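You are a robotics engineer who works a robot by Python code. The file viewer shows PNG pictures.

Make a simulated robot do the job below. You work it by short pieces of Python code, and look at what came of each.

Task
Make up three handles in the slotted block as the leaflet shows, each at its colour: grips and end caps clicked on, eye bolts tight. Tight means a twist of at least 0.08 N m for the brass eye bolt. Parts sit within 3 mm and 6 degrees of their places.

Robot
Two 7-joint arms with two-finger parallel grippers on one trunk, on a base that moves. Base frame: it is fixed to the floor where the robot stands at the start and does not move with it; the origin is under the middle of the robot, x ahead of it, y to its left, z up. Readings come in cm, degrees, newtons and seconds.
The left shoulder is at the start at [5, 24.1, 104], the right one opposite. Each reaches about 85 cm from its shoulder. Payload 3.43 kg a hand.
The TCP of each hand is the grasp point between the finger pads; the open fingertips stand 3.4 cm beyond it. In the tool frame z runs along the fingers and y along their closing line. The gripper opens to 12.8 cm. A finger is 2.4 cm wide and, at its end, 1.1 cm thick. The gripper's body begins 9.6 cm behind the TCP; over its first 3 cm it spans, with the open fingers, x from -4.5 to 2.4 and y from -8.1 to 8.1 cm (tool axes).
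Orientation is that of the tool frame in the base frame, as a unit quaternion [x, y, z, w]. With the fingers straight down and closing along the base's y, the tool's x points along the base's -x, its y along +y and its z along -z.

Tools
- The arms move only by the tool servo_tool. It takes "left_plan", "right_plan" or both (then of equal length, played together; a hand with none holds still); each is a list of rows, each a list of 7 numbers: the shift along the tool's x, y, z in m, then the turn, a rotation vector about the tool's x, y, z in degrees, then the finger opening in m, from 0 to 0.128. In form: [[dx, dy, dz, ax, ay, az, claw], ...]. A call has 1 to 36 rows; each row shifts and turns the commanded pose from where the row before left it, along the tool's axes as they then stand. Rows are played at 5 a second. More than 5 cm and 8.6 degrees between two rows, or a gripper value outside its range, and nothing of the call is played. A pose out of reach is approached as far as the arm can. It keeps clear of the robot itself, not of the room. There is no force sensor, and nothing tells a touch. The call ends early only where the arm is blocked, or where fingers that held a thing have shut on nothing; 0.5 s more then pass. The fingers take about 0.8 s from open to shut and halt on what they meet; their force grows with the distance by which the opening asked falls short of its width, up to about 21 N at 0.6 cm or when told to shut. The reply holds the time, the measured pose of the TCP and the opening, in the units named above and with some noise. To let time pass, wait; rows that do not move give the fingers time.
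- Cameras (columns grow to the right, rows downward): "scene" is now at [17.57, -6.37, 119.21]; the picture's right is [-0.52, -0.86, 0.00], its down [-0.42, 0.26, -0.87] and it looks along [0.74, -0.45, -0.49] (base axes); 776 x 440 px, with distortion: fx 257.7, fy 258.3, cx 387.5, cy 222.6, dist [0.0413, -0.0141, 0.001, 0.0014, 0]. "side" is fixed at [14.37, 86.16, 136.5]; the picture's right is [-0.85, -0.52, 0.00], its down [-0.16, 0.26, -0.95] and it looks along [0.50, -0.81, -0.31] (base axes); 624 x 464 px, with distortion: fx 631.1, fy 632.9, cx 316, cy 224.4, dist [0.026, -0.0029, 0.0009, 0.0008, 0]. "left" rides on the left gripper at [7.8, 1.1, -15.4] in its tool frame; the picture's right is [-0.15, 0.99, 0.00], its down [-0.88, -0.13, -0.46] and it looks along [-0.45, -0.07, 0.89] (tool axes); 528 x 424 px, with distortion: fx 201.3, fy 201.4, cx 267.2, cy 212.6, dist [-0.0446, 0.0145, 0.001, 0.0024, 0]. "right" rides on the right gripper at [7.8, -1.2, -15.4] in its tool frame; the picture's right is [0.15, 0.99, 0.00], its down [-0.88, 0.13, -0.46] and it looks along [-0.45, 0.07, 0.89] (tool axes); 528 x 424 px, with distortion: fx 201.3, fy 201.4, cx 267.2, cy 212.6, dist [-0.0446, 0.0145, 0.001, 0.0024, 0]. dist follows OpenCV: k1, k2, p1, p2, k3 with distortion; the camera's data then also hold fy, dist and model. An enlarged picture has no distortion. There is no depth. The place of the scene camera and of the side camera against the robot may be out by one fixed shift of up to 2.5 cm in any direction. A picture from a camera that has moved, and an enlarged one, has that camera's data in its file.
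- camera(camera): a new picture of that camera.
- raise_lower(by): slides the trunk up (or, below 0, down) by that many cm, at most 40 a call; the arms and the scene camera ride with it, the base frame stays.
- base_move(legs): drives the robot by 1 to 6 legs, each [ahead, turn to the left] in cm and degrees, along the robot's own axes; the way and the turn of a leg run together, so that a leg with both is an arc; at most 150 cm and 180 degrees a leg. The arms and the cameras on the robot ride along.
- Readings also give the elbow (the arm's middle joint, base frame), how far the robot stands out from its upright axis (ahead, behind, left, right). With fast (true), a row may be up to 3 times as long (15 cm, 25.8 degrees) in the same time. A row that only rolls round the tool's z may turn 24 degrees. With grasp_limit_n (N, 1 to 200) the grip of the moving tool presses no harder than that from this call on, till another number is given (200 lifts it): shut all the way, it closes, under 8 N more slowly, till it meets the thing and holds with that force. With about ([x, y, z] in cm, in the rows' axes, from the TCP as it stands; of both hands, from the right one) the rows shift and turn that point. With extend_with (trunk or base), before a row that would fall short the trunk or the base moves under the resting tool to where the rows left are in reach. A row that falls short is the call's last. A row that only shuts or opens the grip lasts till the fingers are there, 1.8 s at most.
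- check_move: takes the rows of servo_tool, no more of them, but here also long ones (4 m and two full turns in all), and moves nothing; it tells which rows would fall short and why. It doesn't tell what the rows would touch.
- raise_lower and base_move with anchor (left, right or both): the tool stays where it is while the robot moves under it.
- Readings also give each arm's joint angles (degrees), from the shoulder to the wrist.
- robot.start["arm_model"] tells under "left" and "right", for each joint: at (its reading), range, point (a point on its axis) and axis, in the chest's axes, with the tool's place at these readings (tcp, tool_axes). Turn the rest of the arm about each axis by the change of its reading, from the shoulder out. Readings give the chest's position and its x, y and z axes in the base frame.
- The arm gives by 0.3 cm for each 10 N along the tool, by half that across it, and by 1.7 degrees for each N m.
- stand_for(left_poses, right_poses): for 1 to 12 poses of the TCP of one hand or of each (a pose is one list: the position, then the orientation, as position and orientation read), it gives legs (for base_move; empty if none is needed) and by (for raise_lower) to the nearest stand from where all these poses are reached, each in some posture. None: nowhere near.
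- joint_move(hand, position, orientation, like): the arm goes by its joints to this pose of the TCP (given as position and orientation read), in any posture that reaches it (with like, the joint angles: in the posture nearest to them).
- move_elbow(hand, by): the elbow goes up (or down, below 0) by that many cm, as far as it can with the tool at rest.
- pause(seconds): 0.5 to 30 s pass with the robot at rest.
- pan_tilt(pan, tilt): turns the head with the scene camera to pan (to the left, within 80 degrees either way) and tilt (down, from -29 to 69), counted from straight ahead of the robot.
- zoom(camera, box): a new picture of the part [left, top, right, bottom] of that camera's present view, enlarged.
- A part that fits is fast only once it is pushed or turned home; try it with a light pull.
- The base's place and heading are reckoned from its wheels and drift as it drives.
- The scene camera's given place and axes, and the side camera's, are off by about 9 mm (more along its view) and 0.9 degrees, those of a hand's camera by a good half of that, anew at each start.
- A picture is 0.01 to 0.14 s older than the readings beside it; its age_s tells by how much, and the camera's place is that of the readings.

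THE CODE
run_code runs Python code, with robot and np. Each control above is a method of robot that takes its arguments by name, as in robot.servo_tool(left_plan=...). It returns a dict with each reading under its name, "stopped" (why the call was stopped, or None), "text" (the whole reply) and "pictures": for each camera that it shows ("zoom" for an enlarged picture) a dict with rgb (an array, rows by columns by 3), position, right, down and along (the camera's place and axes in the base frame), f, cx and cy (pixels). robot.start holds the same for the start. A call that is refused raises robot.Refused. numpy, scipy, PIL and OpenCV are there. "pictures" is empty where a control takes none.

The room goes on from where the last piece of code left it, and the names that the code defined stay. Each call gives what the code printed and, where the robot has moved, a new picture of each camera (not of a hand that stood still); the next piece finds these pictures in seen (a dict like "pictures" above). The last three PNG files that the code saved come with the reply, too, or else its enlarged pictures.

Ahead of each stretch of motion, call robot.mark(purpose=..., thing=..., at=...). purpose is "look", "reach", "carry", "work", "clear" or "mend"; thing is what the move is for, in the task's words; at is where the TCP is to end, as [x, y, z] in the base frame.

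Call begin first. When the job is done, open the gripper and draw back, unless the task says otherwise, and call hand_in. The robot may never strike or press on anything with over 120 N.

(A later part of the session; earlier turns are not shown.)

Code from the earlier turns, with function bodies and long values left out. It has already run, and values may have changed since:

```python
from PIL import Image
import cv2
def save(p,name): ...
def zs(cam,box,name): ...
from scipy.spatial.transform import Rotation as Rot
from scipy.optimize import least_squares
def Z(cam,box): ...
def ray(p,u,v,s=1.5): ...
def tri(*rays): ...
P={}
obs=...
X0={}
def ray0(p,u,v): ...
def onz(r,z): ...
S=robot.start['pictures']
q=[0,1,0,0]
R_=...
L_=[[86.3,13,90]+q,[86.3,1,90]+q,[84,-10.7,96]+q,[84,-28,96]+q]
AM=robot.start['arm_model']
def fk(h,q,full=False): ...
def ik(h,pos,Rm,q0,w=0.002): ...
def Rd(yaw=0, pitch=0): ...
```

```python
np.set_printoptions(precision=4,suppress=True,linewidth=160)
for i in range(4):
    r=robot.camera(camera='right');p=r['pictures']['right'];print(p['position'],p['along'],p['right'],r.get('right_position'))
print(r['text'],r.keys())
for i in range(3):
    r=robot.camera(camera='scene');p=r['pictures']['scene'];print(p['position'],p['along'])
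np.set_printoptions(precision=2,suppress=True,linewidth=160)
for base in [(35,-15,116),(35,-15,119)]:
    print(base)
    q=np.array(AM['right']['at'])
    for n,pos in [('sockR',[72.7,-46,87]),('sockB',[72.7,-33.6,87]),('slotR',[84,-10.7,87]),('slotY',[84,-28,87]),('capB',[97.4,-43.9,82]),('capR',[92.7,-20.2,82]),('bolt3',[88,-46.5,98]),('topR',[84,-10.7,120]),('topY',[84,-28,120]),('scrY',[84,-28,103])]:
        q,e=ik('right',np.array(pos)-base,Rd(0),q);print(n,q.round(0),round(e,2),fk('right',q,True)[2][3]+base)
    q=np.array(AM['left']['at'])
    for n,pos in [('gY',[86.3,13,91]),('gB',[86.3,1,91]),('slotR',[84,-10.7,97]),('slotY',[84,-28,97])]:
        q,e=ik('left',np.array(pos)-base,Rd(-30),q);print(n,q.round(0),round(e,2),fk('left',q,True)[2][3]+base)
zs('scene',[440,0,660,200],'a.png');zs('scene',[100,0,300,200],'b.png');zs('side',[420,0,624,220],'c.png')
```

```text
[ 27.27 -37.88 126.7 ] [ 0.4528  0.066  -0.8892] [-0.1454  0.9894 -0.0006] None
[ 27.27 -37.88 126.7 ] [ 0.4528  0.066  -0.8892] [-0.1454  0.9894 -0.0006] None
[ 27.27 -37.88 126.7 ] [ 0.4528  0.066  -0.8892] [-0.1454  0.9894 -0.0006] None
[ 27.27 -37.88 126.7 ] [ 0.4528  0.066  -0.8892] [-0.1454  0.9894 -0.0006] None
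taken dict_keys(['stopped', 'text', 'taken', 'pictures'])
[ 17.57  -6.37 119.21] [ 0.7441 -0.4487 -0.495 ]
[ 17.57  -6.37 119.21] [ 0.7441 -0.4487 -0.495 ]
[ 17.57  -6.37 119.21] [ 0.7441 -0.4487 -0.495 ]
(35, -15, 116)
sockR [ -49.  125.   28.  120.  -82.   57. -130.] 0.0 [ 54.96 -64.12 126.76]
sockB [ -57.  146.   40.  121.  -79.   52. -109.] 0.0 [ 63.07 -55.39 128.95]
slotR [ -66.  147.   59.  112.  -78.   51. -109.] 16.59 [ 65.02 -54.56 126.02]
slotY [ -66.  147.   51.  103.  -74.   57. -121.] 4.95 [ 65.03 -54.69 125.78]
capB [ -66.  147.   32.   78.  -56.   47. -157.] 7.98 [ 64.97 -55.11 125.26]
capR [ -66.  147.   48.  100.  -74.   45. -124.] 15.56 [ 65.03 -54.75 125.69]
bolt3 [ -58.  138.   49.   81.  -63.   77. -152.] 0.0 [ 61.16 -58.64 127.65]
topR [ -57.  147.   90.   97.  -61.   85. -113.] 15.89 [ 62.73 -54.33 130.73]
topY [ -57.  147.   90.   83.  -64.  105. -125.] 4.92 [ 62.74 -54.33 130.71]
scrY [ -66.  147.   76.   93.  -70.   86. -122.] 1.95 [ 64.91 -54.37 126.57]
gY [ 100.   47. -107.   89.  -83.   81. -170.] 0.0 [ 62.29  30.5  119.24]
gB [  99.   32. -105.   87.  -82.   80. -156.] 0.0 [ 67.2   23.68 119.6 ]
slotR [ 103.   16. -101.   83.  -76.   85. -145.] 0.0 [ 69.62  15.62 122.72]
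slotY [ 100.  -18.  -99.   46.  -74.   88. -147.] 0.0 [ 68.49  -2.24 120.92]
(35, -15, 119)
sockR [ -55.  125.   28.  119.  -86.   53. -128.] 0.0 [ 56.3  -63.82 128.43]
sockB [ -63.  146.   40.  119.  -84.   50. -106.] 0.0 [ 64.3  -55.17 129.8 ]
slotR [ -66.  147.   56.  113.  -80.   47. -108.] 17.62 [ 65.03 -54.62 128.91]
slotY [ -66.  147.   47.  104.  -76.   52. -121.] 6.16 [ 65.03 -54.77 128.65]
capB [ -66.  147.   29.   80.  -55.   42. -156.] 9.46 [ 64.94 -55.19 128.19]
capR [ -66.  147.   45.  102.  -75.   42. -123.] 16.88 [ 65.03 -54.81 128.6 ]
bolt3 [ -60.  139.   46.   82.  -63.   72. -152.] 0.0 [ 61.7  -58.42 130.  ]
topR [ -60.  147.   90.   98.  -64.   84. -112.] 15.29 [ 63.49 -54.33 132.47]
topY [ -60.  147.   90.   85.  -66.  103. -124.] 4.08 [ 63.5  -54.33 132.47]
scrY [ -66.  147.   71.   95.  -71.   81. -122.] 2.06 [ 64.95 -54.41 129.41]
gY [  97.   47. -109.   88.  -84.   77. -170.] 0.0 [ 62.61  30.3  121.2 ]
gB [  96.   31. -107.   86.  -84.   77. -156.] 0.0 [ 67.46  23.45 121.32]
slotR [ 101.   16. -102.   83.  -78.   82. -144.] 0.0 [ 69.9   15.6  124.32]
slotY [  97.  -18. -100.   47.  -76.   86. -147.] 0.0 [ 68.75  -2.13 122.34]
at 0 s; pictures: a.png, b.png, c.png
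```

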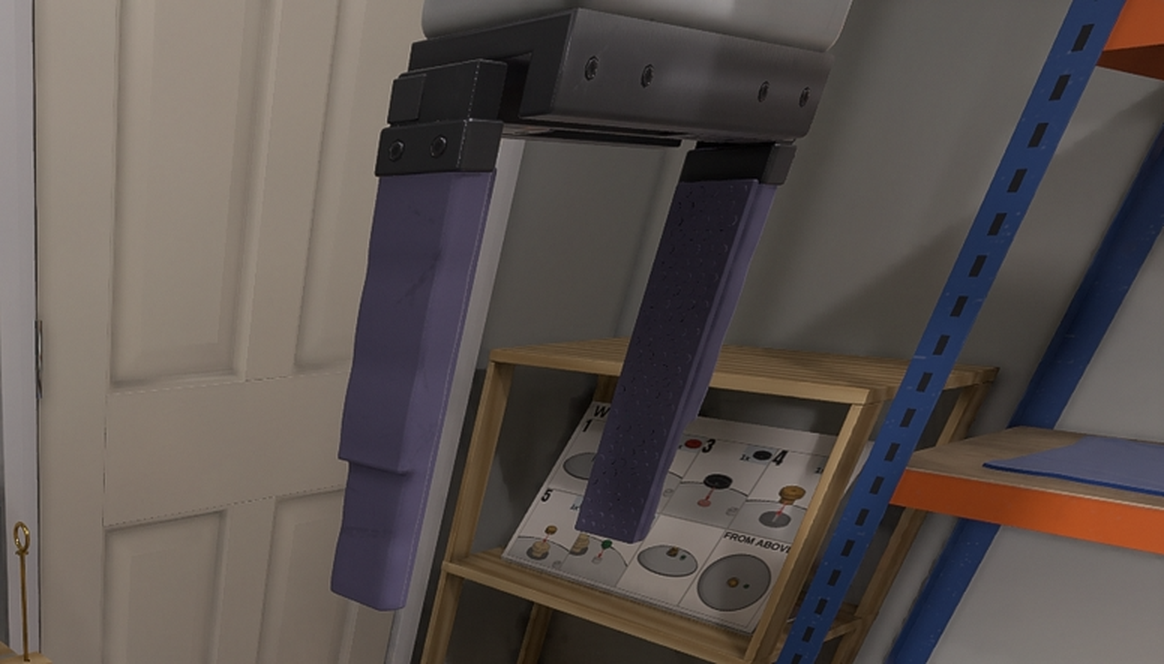

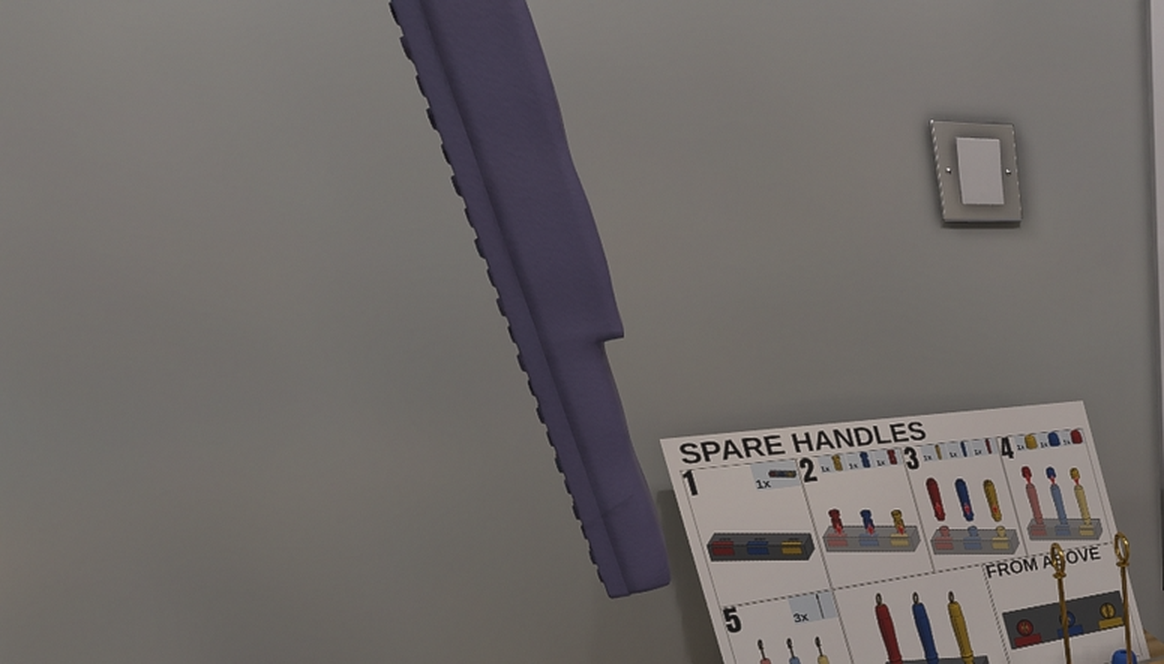

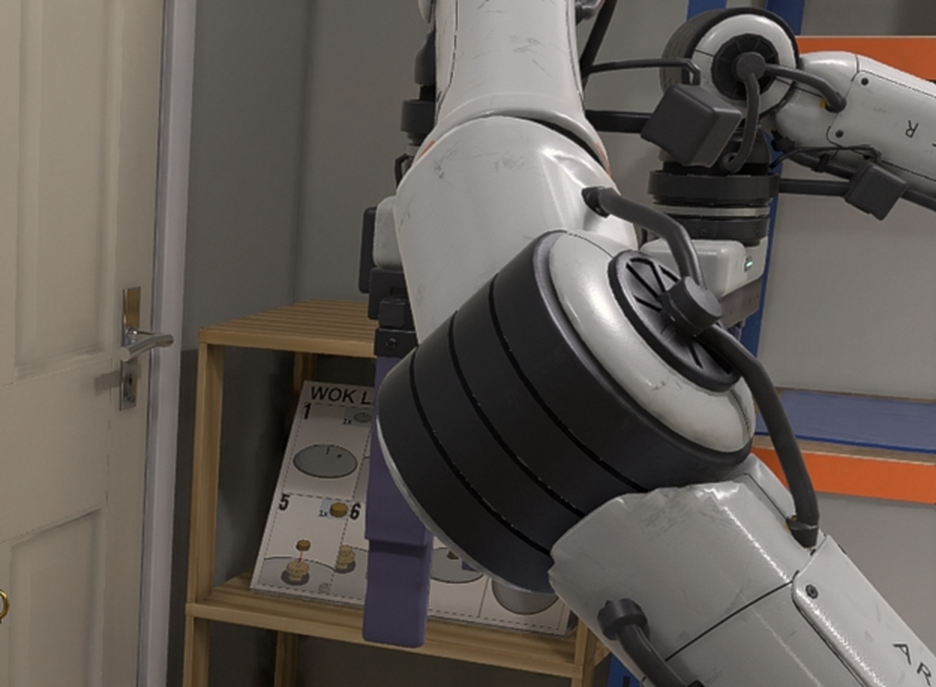

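```python
qn=np.array([100,30,-105,87,-82,80,-130.])
for base in [(35,-14,114),(35,-14,117)]:
    print(base)
    q=qn
    for n,pos in [('sockR',[72.7,-46,87]),('sockB',[72.7,-33.6,87]),('slotR',[84,-10.7,87]),('slotY',[84,-28,87]),('capB',[97.4,-43.9,82]),('capR',[92.7,-20.2,82]),('bolt3',[88,-46.5,98]),('topR',[84,-10.7,120]),('topY',[84,-28,120]),('scrY',[84,-28,103])]:
        q,e=ik('right',np.array(pos)-base,Rd(0),q);print(n,q.round(0),round(e,2),fk('right',q,True)[2][3]+base)
    q=np.array(AM['left']['at'])
    for n,pos in [('gY',[86.3,13,91]),('gB',[86.3,1,91]),('slotR',[84,-10.7,97]),('slotY',[84,-28,97])]:
        q,e=ik('left',np.array(pos)-base,Rd(-20),q);print(n,q.round(0),round(e,2),fk('left',q,True)[2][3]+base)
import pickle
P['s0_rf']=Z('scene',[440,90,600,200]);P['s0_lf']=Z('scene',[160,120,270,200]);P['d0_lf']=Z('side',[430,150,530,220]);P['s0_eye']=Z('scene',[320,150,430,215])
zs('side',[240,215,300,260],'a.png');zs('scene',[322,168,372,202],'b.png');zs('scene',[266,135,306,172],'c.png')
```

```text
(35, -14, 114)
sockR [ 101.   71. -110.  120.  -91.   80. -131.] 0.0 [ 51.64 -66.87 115.65]
sockB [  99.   50. -107.  122.  -91.   78. -109.] 0.0 [ 61.16 -60.71 116.64]
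slotR [  93.    2. -100.   71.  -84.   81. -112.] 0.0 [ 71.04 -37.47 115.05]
slotY [  95.   31. -103.   92.  -86.   80. -120.] 0.0 [ 67.44 -52.55 115.88]
capB [  86.   26. -101.   43.  -83.   78. -164.] 0.0 [ 68.55 -50.08 111.42]
capR [  86.    7. -102.   53.  -85.   78. -134.] 0.0 [ 70.92 -40.02 111.68]
bolt3 [ 104.   49.  -97.   80.  -82.   95. -149.] 0.0 [ 61.33 -60.14 118.96]
topR [ 123.  -11.  -87.   32.  -68.  115. -130.] 0.0 [ 65.1  -30.03 130.43]
topY [ 123.   20.  -88.   63.  -67.  115. -131.] 0.0 [ 64.95 -47.03 130.21]
scrY [ 108.   30.  -93.   87.  -74.   97. -123.] 0.0 [ 66.38 -52.05 122.65]
gY [ 102.   46. -106.   89.  -82.   83. -159.] 0.0 [ 62.54  31.1  118.05]
gB [ 100.   30. -104.   86.  -80.   82. -146.] 0.0 [ 67.39  24.05 118.52]
slotR [ 105.   14.  -99.   81.  -75.   87. -135.] 0.0 [ 69.58  15.67 121.69]
slotY [ 102.  -21.  -98.   41.  -73.   91. -139.] 0.0 [ 67.69  -2.75 119.7 ]
(35, -14, 117)
sockR [  98.   70. -112.  119.  -95.   76. -131.] 0.0 [ 52.16 -66.68 118.  ]
sockB [  95.   49. -109.  121.  -95.   75. -109.] 0.0 [ 61.56 -60.43 118.37]
slotR [  89.    2. -101.   70.  -87.   79. -112.] 0.0 [ 71.04 -37.25 116.22]
slotY [  92.   31. -104.   91.  -89.   77. -120.] 0.0 [ 67.63 -52.31 117.33]
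capB [  82.   25. -100.   39.  -84.   76. -166.] 0.0 [ 68.68 -49.26 112.72]
capR [  83.    6. -102.   51.  -87.   76. -135.] 0.0 [ 70.76 -39.43 112.89]
bolt3 [ 100.   49.  -98.   81.  -83.   91. -149.] 0.0 [ 61.34 -60.38 120.66]
topR [ 120.   -7.  -87.   43.  -68.  111. -125.] 0.0 [ 66.39 -32.32 132.34]
topY [ 119.   23.  -87.   70.  -68.  112. -128.] 0.0 [ 65.48 -48.37 131.5 ]
scrY [ 105.   31.  -93.   89.  -78.   94. -122.] 0.0 [ 66.7  -52.44 123.85]
gY [  99.   46. -108.   89.  -83.   79. -159.] 0.0 [ 62.81  30.98 120.  ]
gB [  98.   30. -106.   86.  -82.   79. -145.] 0.0 [ 67.64  23.9  120.25]
slotR [ 103.   14. -101.   82.  -77.   84. -134.] 0.0 [ 69.9   15.72 123.29]
slotY [  99.  -20.  -99.   42.  -75.   88. -138.] 0.0 [ 68.07  -2.5  121.18]
at 0 s; pictures: a.png, b.png, c.png
```

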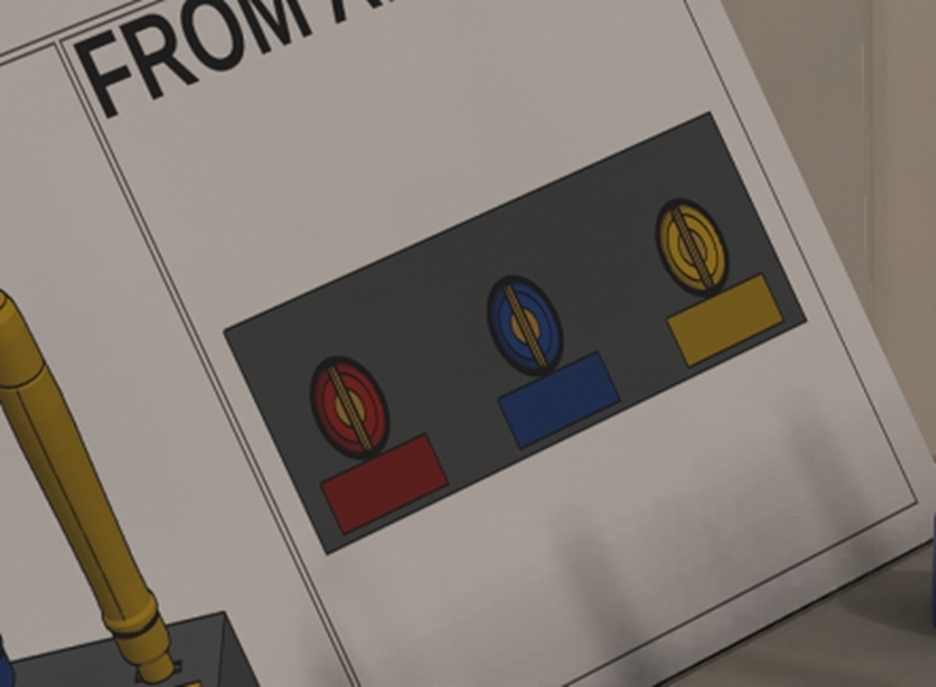

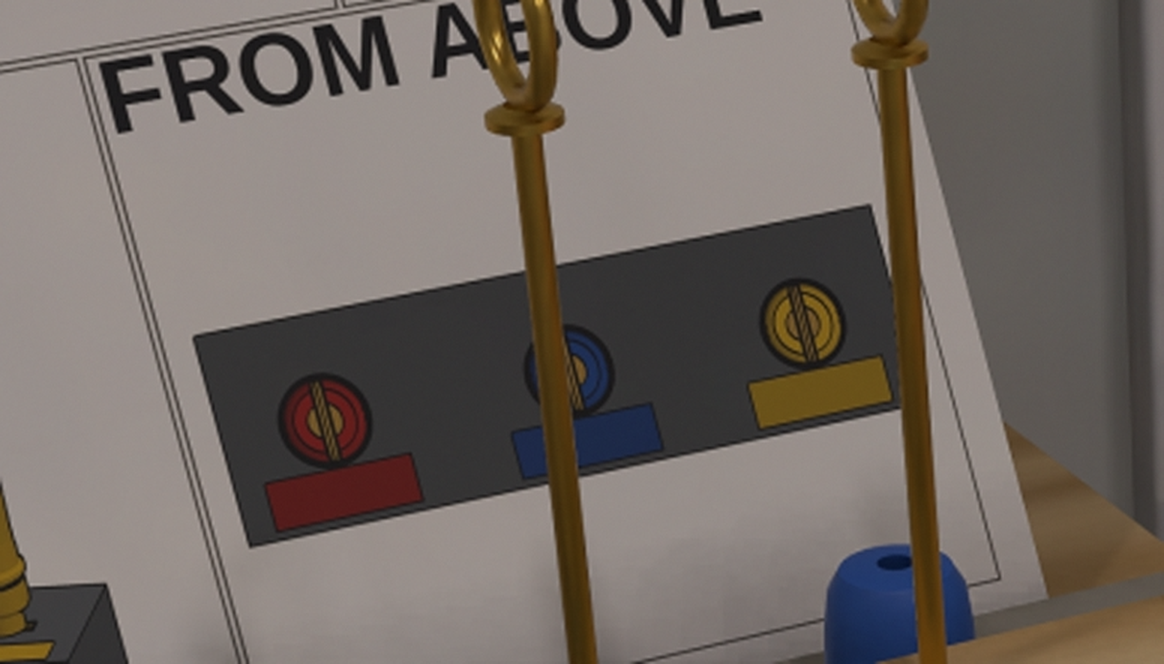

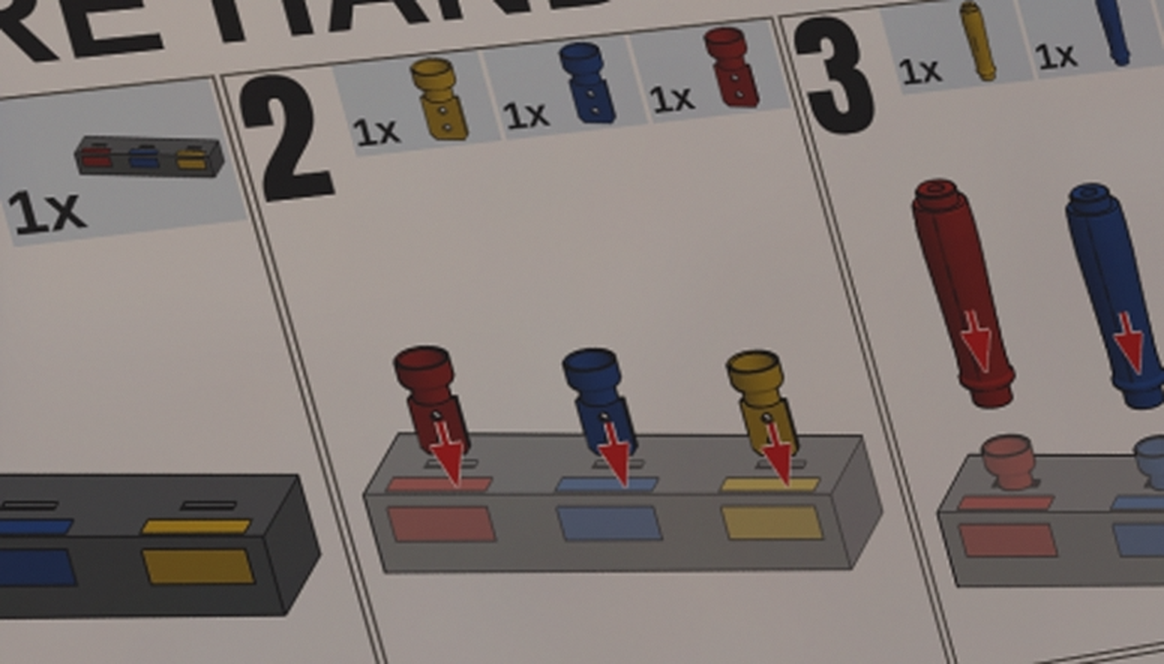

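```python
dx,dy=35,15.5
th=2*np.arctan(dy/dx);Rr=dx/(2*np.sin(th));a=Rr*th
robot.mark(purpose='reach',thing='table with the slotted block and the handle parts',at=[70,-52,124])
r=robot.raise_lower(by=13);print(r['text'])
r=robot.base_move(legs=[[float(a),-float(np.degrees(th))],[float(a),float(np.degrees(th))]]);print(r['text'])
robot.mark(purpose='look',thing='slotted block',at=list(map(float,r['right_position'])))
r=robot.pan_tilt(pan=-4,tilt=50);print(r['text'])
last=r
```

```text
t: 2.1
left_position: [37.32, 1.42, 128.69]
left_orientation: [0.0, 1.0, -0.001, 0.0]
left_finger_gap: 12.83
left_joint angles: [133.6, 7.6, -83.3, 67.5, -51.5, 115.0, -108.5]
left_elbow: [27.21, 26.36, 138.45]
right_position: [35.06, -36.76, 124.23]
right_orientation: [0.001, 1.0, 0.001, 0.0]
right_finger_gap: 12.8
right_joint angles: [-7.3, 128.8, 36.1, 92.9, -47.6, 108.7, -154.4]
right_elbow: [9.33, -47.36, 137.04]
trunk travel left (down, up): [-34.1, 6.0]
robot x, y, heading: [0.04, -0.27, -0.1]
stands out: [41.8, 28.0, 32.7, 54.8]
chest position: [0.11, 0.05, 117.0]
chest axes: [[1.0, 0.0, -0.0002], [0.0, 1.0, 0.0], [0.0002, 0.0, 1.0]]
head pan, tilt: [-31.1, 29.7]
t: 10.4
left_position: [64.97, -24.22, 128.81]
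left_orientation: [0.149, 0.989, -0.001, 0.0]
left_finger_gap: 12.83
left_joint angles: [133.6, 7.5, -83.2, 67.1, -51.6, 115.2, -108.6]
left_elbow: [62.75, 2.73, 138.39]
right_position: [51.4, -60.05, 124.31]
right_orientation: [0.15, 0.989, 0.0, 0.001]
right_finger_gap: 12.8
right_joint angles: [-7.3, 128.8, 36.1, 92.9, -47.6, 108.7, -154.4]
right_elbow: [23.51, -62.55, 136.91]
trunk travel left (down, up): [-34.1, 6.0]
robot x, y, heading: [28.87, -14.53, -17.0]
stands out: [41.8, 28.0, 32.7, 54.8]
chest position: [28.8, -14.38, 116.93]
chest axes: [[0.9552, -0.2959, 0.0], [0.2959, 0.9552, 0.0], [0.0, 0.0, 1.0]]
head pan, tilt: [-31.1, 29.7]
stopped in leg 2: the robot was blocked (the scanner: something stands in the base's way); the commanded pose is now the measured one
t: 11.7
left_position: [64.97, -24.22, 128.82]
left_orientation: [0.149, 0.989, -0.001, 0.0]
left_finger_gap: 12.83
left_joint angles: [133.6, 7.5, -83.2, 67.1, -51.6, 115.2, -108.6]
left_elbow: [62.75, 2.73, 138.39]
right_position: [51.4, -60.05, 124.31]
right_orientation: [0.15, 0.989, 0.0, 0.001]
right_finger_gap: 12.8
right_joint angles: [-7.3, 128.8, 36.1, 92.9, -47.6, 108.7, -154.4]
right_elbow: [23.51, -62.55, 136.91]
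trunk travel left (down, up): [-34.1, 6.0]
robot x, y, heading: [28.87, -14.53, -17.0]
stands out: [41.8, 28.0, 32.7, 54.8]
chest position: [28.8, -14.38, 116.93]
chest axes: [[0.9552, -0.2959, 0.0], [0.2959, 0.9552, 0.0], [0.0, 0.0, 1.0]]
head pan, tilt: [-4.1, 50.0]
at 12 s; pictures: scene, right, left, side
```

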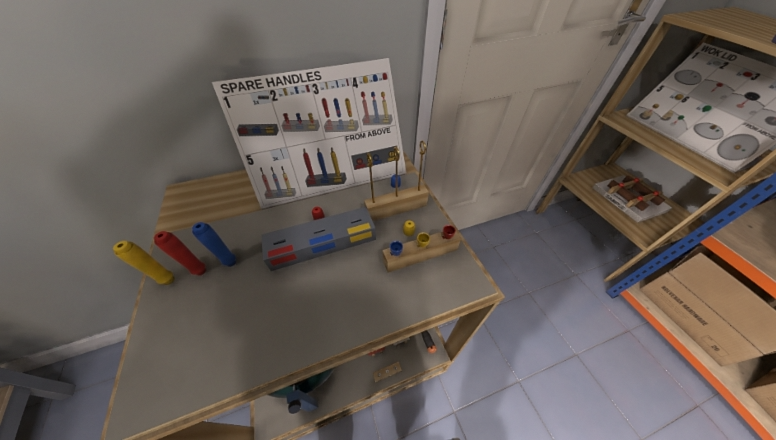

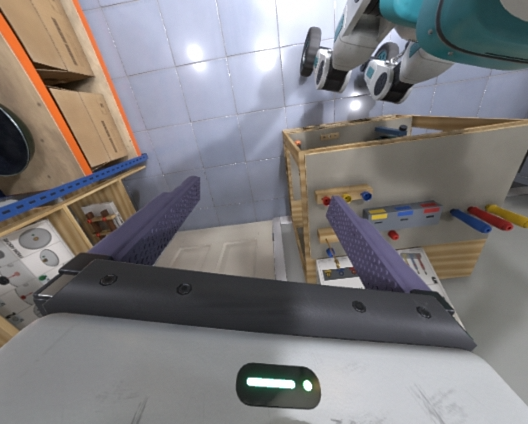

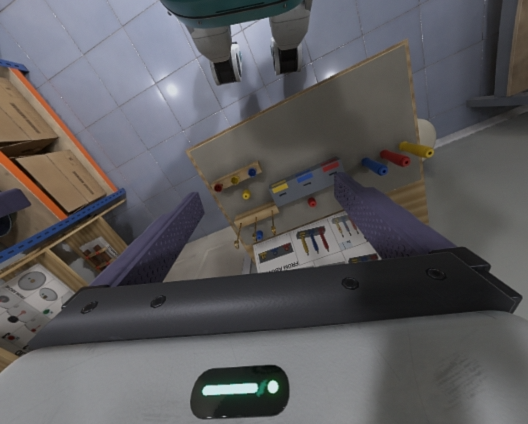

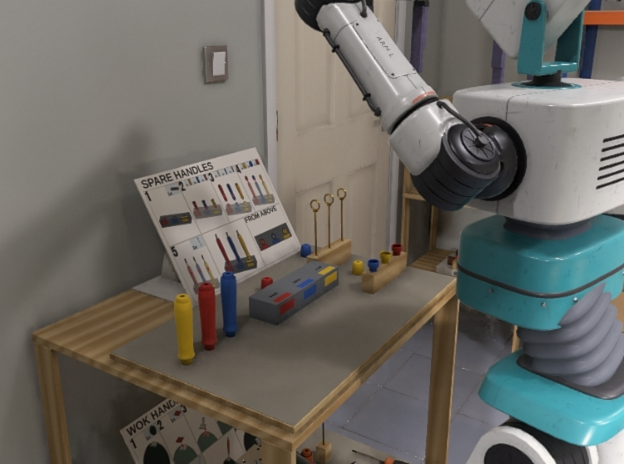

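```python
def Zs(key,cam,box,name=None,s=1.5):
    p=Z(cam,box);p['cam']=cam;p['read']={k:v for k,v in last.items() if k!='pictures'};P[key]=p
    if name:
        im=Image.fromarray(p['rgb']);im.resize((int(im.width*s),int(im.height*s)),Image.LANCZOS).save(name)
    return p
q=[0,1,0,0]
R_=[[71.2,-33.6,87]+q,[71.2,-46,87]+q,[82.5,-10.7,87]+q,[82.5,-28,87]+q,[96,-43.9,82]+q,[91.2,-20.2,82]+q,[86.5,-46.5,100]+q,[82.5,-10.7,120]+q,[82.5,-28,120]+q]
L_=[[85,13,90]+q,[85,1,90]+q,[82.5,-10.7,96]+q,[82.5,-28,96]+q]
for a in [dict(right_poses=R_),dict(left_poses=L_),dict(right_poses=R_,left_poses=L_),dict(right_poses=R_+L_[:1])]:
    try: print(robot.stand_for(**a)['text'])
    except Exception as e: print(e)
Zs('l1A','left',[205,150,315,250],'a.png',2);Zs('l1B','left',[305,120,440,215],'b.png',2);Zs('r1A','right',[310,165,450,265],'c.png',2)
print('lknee',tri(ray0(seen['left'],287,73),ray0(seen['right'],396,103)))
print('rknee',tri(ray0(seen['left'],226,84),ray0(seen['right'],333,90)))
print('corner',tri(ray0(seen['left'],186,151),ray0(seen['right'],300,151)))
```

```text
legs: [[0.0, -90.0], [7.5, 0.0], [0.0, 150.0]]
by: 0.0
legs: [[0.0, -90.0], [7.5, 0.0], [0.0, 75.0]]
by: 0.0
legs: None
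by: None
legs: [[0.0, -90.0], [7.5, 0.0], [0.0, 180.0]]
by: 0.0
lknee (array([48.5 , -7.82, 49.61]), [np.float64(0.2987151931787725), np.float64(0.2987151931787607)])
rknee (array([ 40.43, -31.81,  46.15]), [np.float64(0.5194815795576193), np.float64(0.5194815795576311)])
corner (array([ 56.51, -50.61,  75.11]), [np.float64(0.19055736577159393), np.float64(0.1905573657715852)])
at 12 s; pictures: scene, side, a.png, b.png, c.png
```

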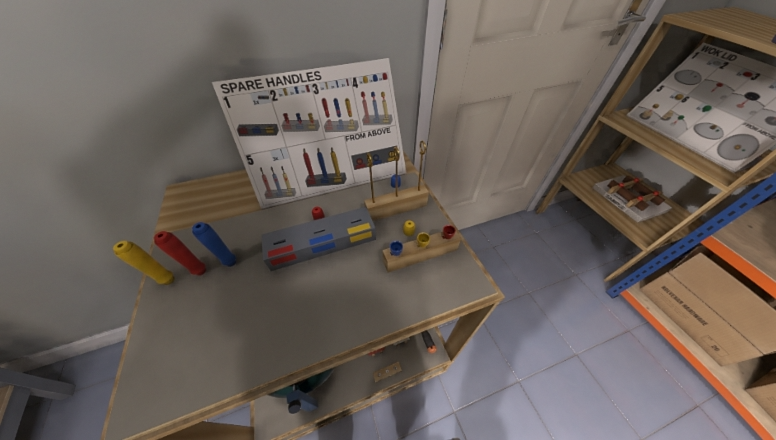

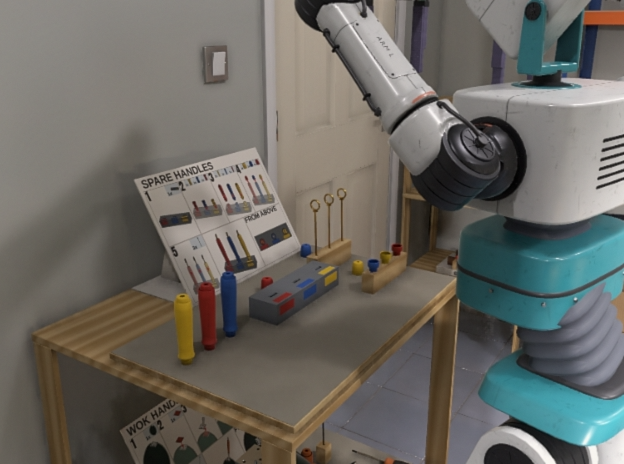

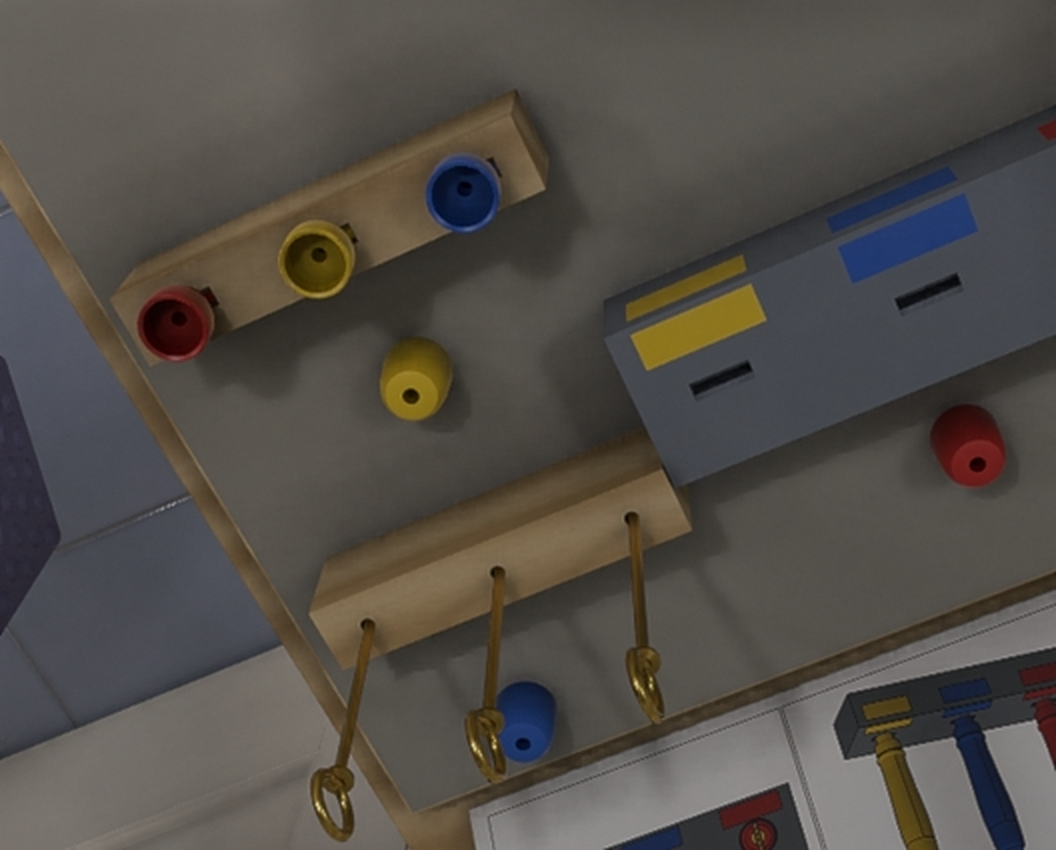

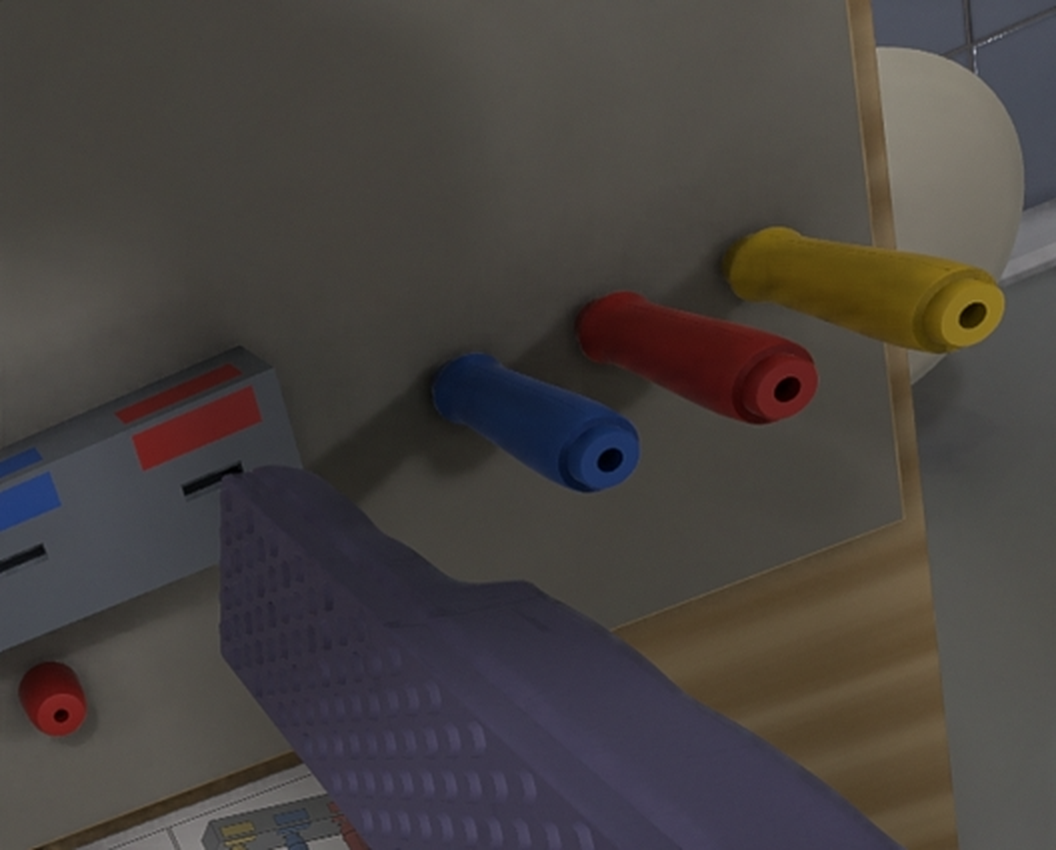

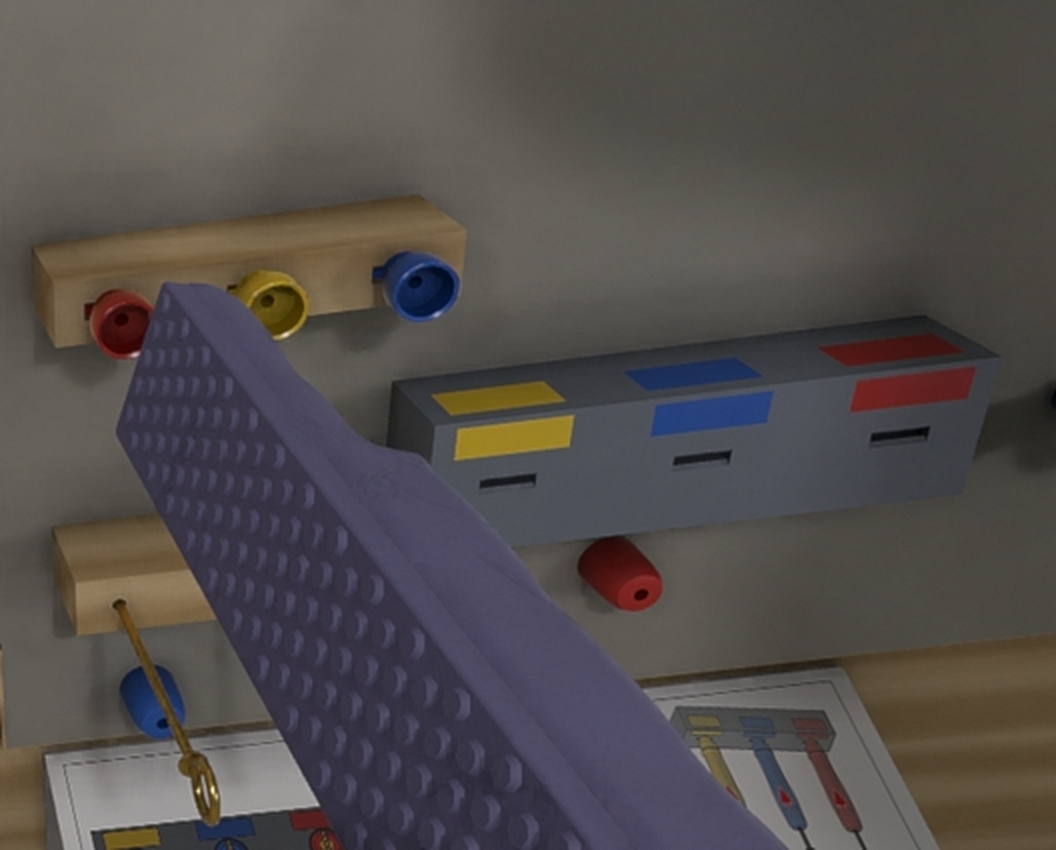

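```python
o1={'sockB':[('l1A',463,196),('r1A',423,290)],'capR':[('l1A',977,464),('r1A',641,594)],'hole3':[('l1A',368,625),('r1A',118,605)],
'slotY':[('l1A',721,380),('r1A',507,483)],'slotB':[('l1A',928,293),('r1A',702,460)],'blk_tl':[('l1B',275,369),('r1A',999,356)],'blk_tr':[('l1A',605,339),('r1A',435,424)]}
for k,o in o1.items():
    X,e=tri(*[ray(P[a],u,v,2) for a,u,v in o]);print(k,X,np.round(e,2),X-X0.get(k,X))
def local(pos,Rm,b):
    Rz=Rot.from_euler('z',b[3],degrees=True).as_matrix()
    return Rz.T@(np.array(pos)-np.array(b[:3])),Rz.T@Rm
off=np.array([-1,0,-1.5])
for b in [(28.8,-14.4,117,0),(28.8,-14.4,117,15),(28.8,-14.4,117,35),(32,-15,117,0)]:
    print(b)
    q=qn
    for n,pos in [('sockR',[72.7,-46,87]),('sockB',[72.7,-33.6,87]),('slotR',[84,-10.7,87]),('gY',[86.3,13,91]),('slotY',[84,-28,87]),('capB',[97.4,-43.9,82]),('capR',[92.7,-20.2,82]),('bolt3',[88,-46.5,98]),('topR',[84,-10.7,120]),('topY',[84,-28,120])]:
        q,e=ik('right',*local(pos+off,Rd(0),b),qn);pp=fk('right',q,True)[2];print(n,q.round(0),round(e,2),np.linalg.norm(pp[5]-pp[1]).round(1))
    q=np.array(AM['left']['at'])
    for n,pos in [('gY',[86.3,13,91]),('slotR',[84,-10.7,97]),('slotY',[84,-28,97])]:
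        q,e=ik('left',*local(pos+off,Rd(0),b),qn);pp=fk('left',q,True)[2];print(' L',n,q.round(0),round(e,2),np.linalg.norm(pp[5]-pp[1]).round(1))
```

```text
sockB [ 71.29 -32.47  83.17] [0.01 0.01] [-1.45  1.13 -1.37]
capR [ 91.54 -18.95  79.27] [0.19 0.19] [-1.12  1.25 -1.52]
hole3 [ 86.29 -44.95  81.78] [0.09 0.09] [-1.82  1.57 -0.84]
slotY [ 82.79 -27.01  81.02] [0.1 0.1] [-1.15  1.07 -1.37]
slotB [ 83.01 -18.27  80.87] [0.09 0.09] [0. 0. 0.]
blk_tl [79.99 -5.67 80.27] [0.12 0.12] [-0.76  1.42 -2.11]
blk_tr [ 79.23 -30.45  80.93] [0.12 0.12] [-1.3   1.11 -1.37]
(28.8, -14.4, 117, 0)
sockR [  96.   62. -113.  107.  -92.   73. -135.] 0.0 39.4
sockB [  95.   43. -111.  108.  -92.   72. -116.] 0.0 39.0
slotR [  88.   -6. -105.   50.  -82.   77. -125.] 0.0 57.1
gY [  85.  -23.  -90.   38.  -96.   74. -118.] 11.41 58.9
slotY [  91.   23. -107.   75.  -84.   74. -130.] 0.0 50.9
capB [  79.   15.  -93.   22.  -90.   75. -172.] 2.83 60.7
capR [  78.  -13. -103.    8.  -81.   76. -158.] 0.75 61.1
bolt3 [ 101.   39. -104.   64.  -79.   87. -157.] 0.0 53.9
topR [ 117.  -23.  -94.    8.  -72.  112. -146.] 0.57 61.1
topY [ 119.   16.  -95.   54.  -68.  109. -139.] 0.0 56.2
 L gY [  95.   38. -107.   72.  -82.   79. -147.] 0.0 51.7
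 L slotR [  99.    9. -102.   66.  -77.   84. -125.] 0.0 53.3
 L slotY [  92.  -23.  -90.   29.  -88.   90. -128.] 1.55 60.1
(28.8, -14.4, 117, 15)
sockR [  95.   89. -111.  120.  -98.   76. -134.] 0.0 34.2
sockB [  96.   68. -113.  122.  -98.   74. -110.] 0.0 32.9
slotR [  92.   20. -108.   75.  -84.   74. -111.] 0.0 50.8
gY [  86.  -23.  -90.   18.  -93.   81. -124.] 5.01 60.9
slotY [  95.   48. -111.   94.  -88.   72. -120.] 0.0 44.6
capB [  82.   42. -105.   42.  -78.   72. -166.] 0.0 58.5
capR [  85.   24. -108.   56.  -83.   71. -134.] 0.0 55.8
bolt3 [ 106.   67. -106.   83.  -84.   89. -150.] 0.0 48.3
topR [ 120.   12.  -96.   54.  -66.  108. -121.] 0.0 56.1
topY [ 124.   40.  -98.   76.  -68.  111. -127.] 0.0 50.6
 L gY [  91.    9. -103.   44.  -80.   82. -161.] 0.0 58.1
 L slotR [  96.  -19. -100.   35.  -77.   88. -142.] 0.0 59.4
 L slotY [  92.  -23.  -90.   47.  -88.   81. -124.] 8.34 57.4
(28.8, -14.4, 117, 35)
sockR [  84.  126. -105.  129. -100.   73. -141.] 0.0 30.0
sockB [  90.  105. -109.  137. -104.   77. -112.] 0.0 26.3
slotR [  95.   52. -112.  100.  -90.   72.  -98.] 0.0 42.4
gY [  91.    5. -104.   39.  -78.   82. -112.] 0.0 58.8
slotY [  96.   84. -111.  112.  -95.   75. -116.] 0.0 37.3
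capB [  88.   80. -114.   68.  -80.   66. -159.] 0.0 52.8
capR [  90.   60. -114.   84.  -87.   66. -121.] 0.0 48.1
bolt3 [ 102.  103.  -93.   98.  -92.   98. -151.] 0.0 43.2
topR [ 127.   45.  -99.   82.  -66.  110. -105.] 0.0 48.7
topY [ 155.   68. -125.   95.  -65.  115. -120.] 0.0 44.2
 L gY [  87.  -22.  -94.   20.  -90.   81. -172.] 4.6 60.8
 L slotR [  93.  -23.  -90.   51.  -88.   81. -141.] 8.32 56.8
 L slotY [  91.  -23.  -90.   67.  -90.   70. -125.] 17.8 53.2
(32, -15, 117, 0)
sockR [  97.   65. -113.  115.  -95.   73. -130.] 0.0 36.2
sockB [  95.   45. -111.  115.  -95.   72. -110.] 0.0 36.0
slotR [  89.   -3. -106.   61.  -83.   76. -117.] 0.0 54.6
gY [  84.  -23.  -90.   42.  -96.   76. -115.] 10.53 58.3
slotY [  92.   26. -108.   84.  -86.   73. -123.] 0.0 48.0
capB [  78.   16.  -93.   24.  -89.   77. -172.] 0.37 60.5
capR [  82.   -2. -106.   36.  -82.   74. -142.] 0.0 59.3
bolt3 [ 103.   45. -105.   76.  -80.   86. -151.] 0.0 50.6
topR [ 119.  -12.  -92.   33.  -67.  109. -131.] 0.0 59.6
topY [ 121.   20.  -94.   65.  -66.  108. -132.] 0.0 53.6
 L gY [  97.   44. -108.   82.  -83.   78. -143.] 0.0 48.6
 L slotR [ 101.   14. -102.   77.  -78.   83. -118.] 0.0 50.1
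 L slotY [  97.  -21. -100.   37.  -76.   88. -123.] 0.0 59.1
at 12 s; pictures: none, as the robot has not moved
```

```python
robot.mark(purpose='reach',thing='table with the slotted block and the handle parts',at=[79,-22.6,124.3])
r=robot.base_move(legs=[[0,54]]);print(r['text'])
if not r['stopped']:
    robot.mark(purpose='look',thing='slotted block',at=list(map(float,r['right_position'])))
    r=robot.pan_tilt(pan=-50,tilt=45);print(r['text'])
last=r
```

```text
t: 14.7
left_position: [58.16, 8.74, 128.96]
left_orientation: [-0.311, 0.95, -0.001, 0.0]
left_finger_gap: 12.83
left_joint angles: [133.5, 7.4, -83.2, 67.1, -51.7, 115.2, -108.6]
left_elbow: [35.43, 22.52, 138.44]
right_position: [78.72, -23.29, 124.22]
right_orientation: [-0.31, 0.951, -0.001, 0.0]
right_finger_gap: 12.8
right_joint angles: [-7.3, 128.8, 36.1, 93.0, -47.5, 108.6, -154.3]
right_elbow: [64.29, -47.21, 137.19]
trunk travel left (down, up): [-34.1, 6.0]
robot x, y, heading: [28.74, -14.83, 36.0]
stands out: [41.9, 28.0, 32.7, 54.8]
chest position: [28.8, -14.36, 116.93]
chest axes: [[0.8076, 0.5898, -0.0001], [-0.5898, 0.8076, -0.0002], [0.0, 0.0002, 1.0]]
head pan, tilt: [-4.0, 50.0]
t: 16.3
left_position: [58.15, 8.72, 128.97]
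left_orientation: [-0.312, 0.95, -0.001, 0.0]
left_finger_gap: 12.83
left_joint angles: [133.6, 7.4, -83.2, 67.1, -51.6, 115.2, -108.6]
left_elbow: [35.43, 22.52, 138.44]
right_position: [78.73, -23.29, 124.21]
right_orientation: [-0.31, 0.951, -0.001, 0.0]
right_finger_gap: 12.8
right_joint angles: [-7.3, 128.8, 36.1, 93.0, -47.5, 108.6, -154.3]
right_elbow: [64.29, -47.21, 137.19]
trunk travel left (down, up): [-34.1, 6.0]
robot x, y, heading: [28.74, -14.84, 36.1]
stands out: [41.8, 28.0, 32.6, 54.8]
chest position: [28.8, -14.38, 116.93]
chest axes: [[0.8074, 0.59, 0.0], [-0.59, 0.8074, 0.0], [0.0, 0.0, 1.0]]
head pan, tilt: [-50.0, 44.9]
at 16 s; pictures: scene, right, left, side
```

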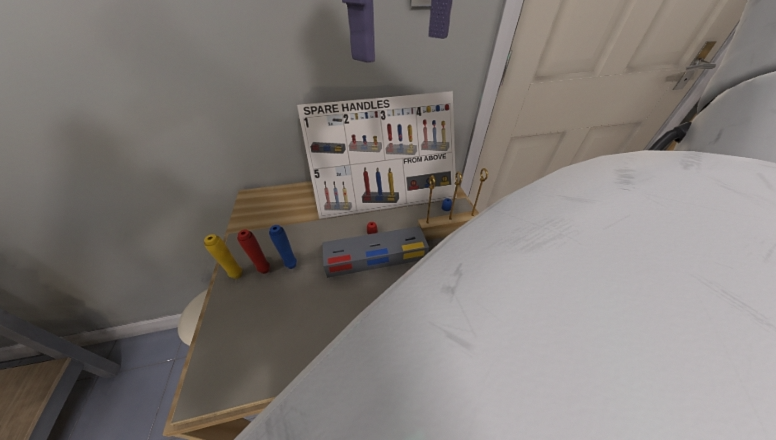

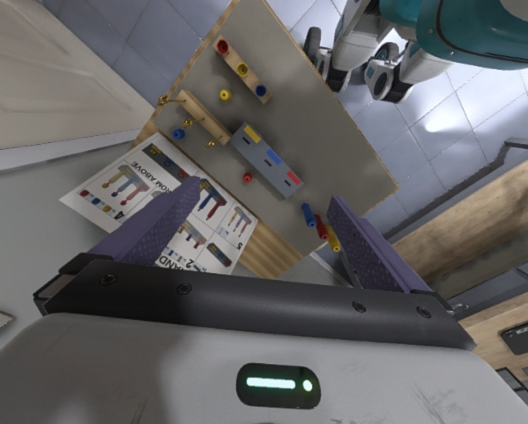

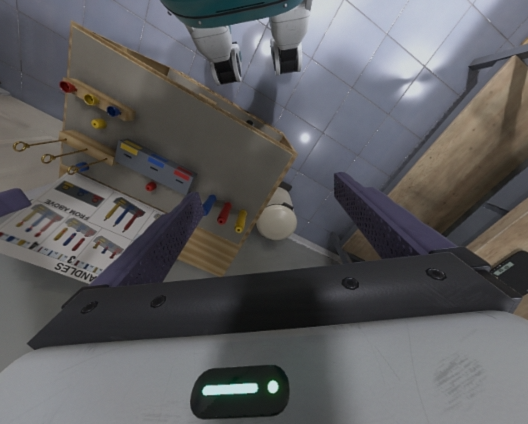

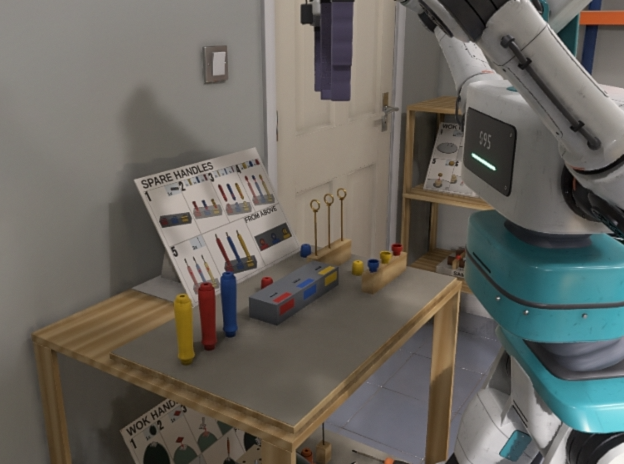

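```python
Zs('r2A','right',[222,115,312,205],'a.png',2);Zs('r2B','right',[155,32,280,152],'b.png',2);Zs('r2C','right',[285,195,355,255],'c.png',2)
```

```text
at 16 s; pictures: a.png, b.png, c.png
```

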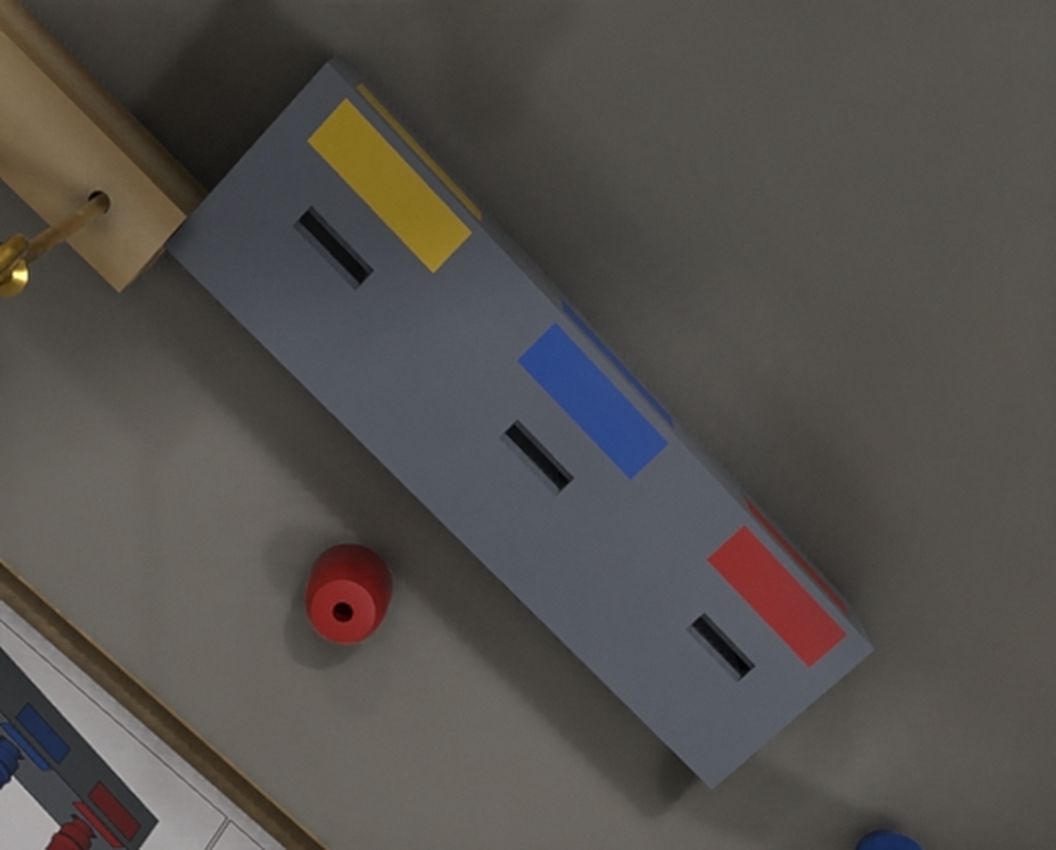

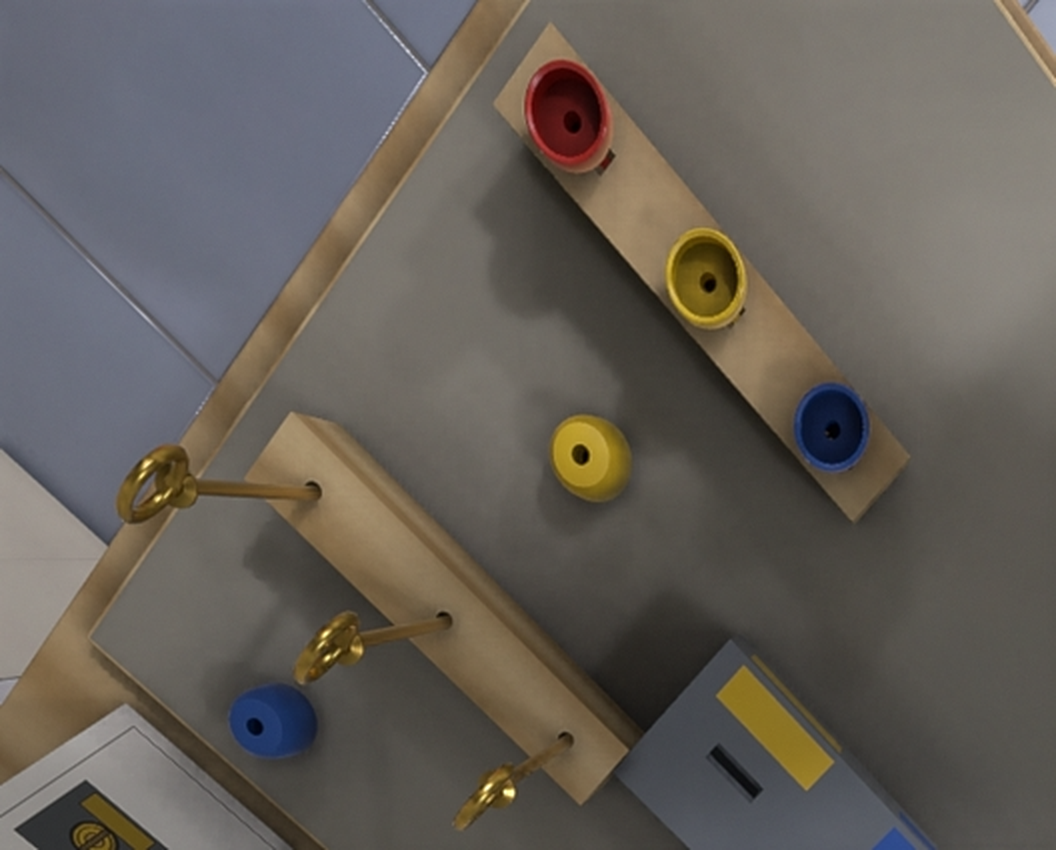

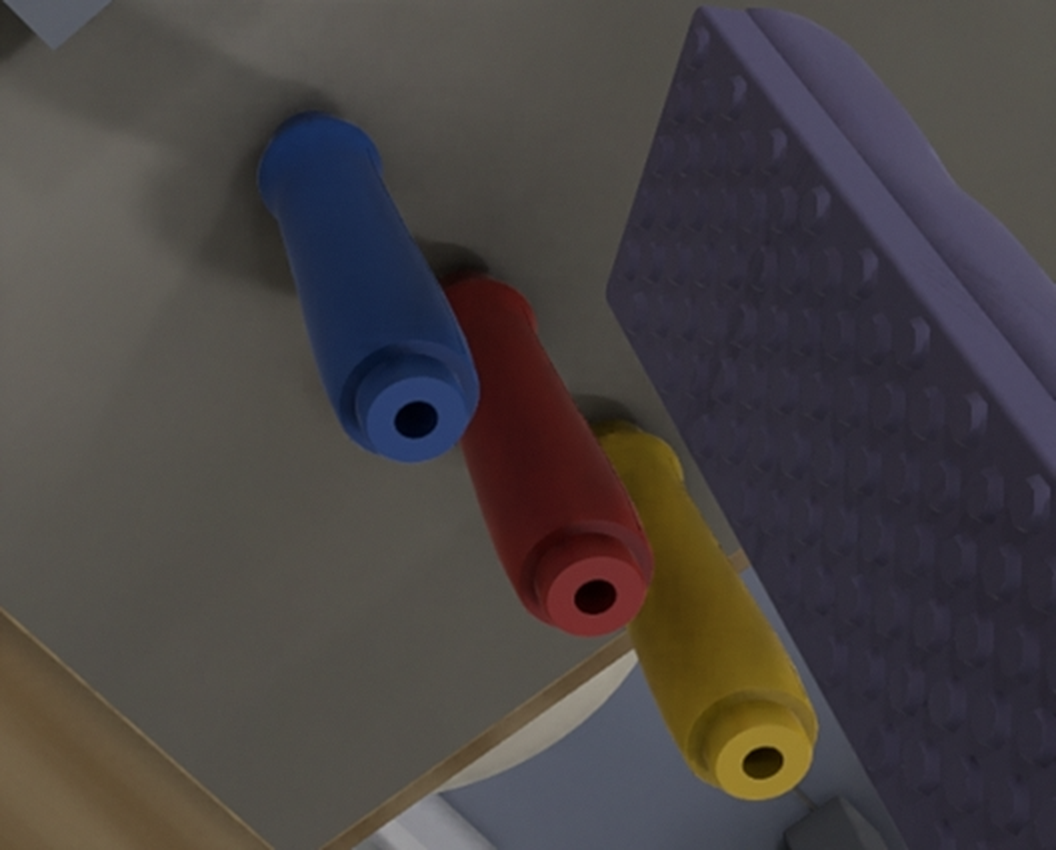

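```python
Zs('s2A','scene',[315,212,437,282],'a.png',1.5);Zs('s2B','scene',[195,218,310,285],'b.png',1.5);Zs('s2C','scene',[395,162,505,230],'c.png',1.5)
```

```text
at 16 s; pictures: a.png, b.png, c.png
```

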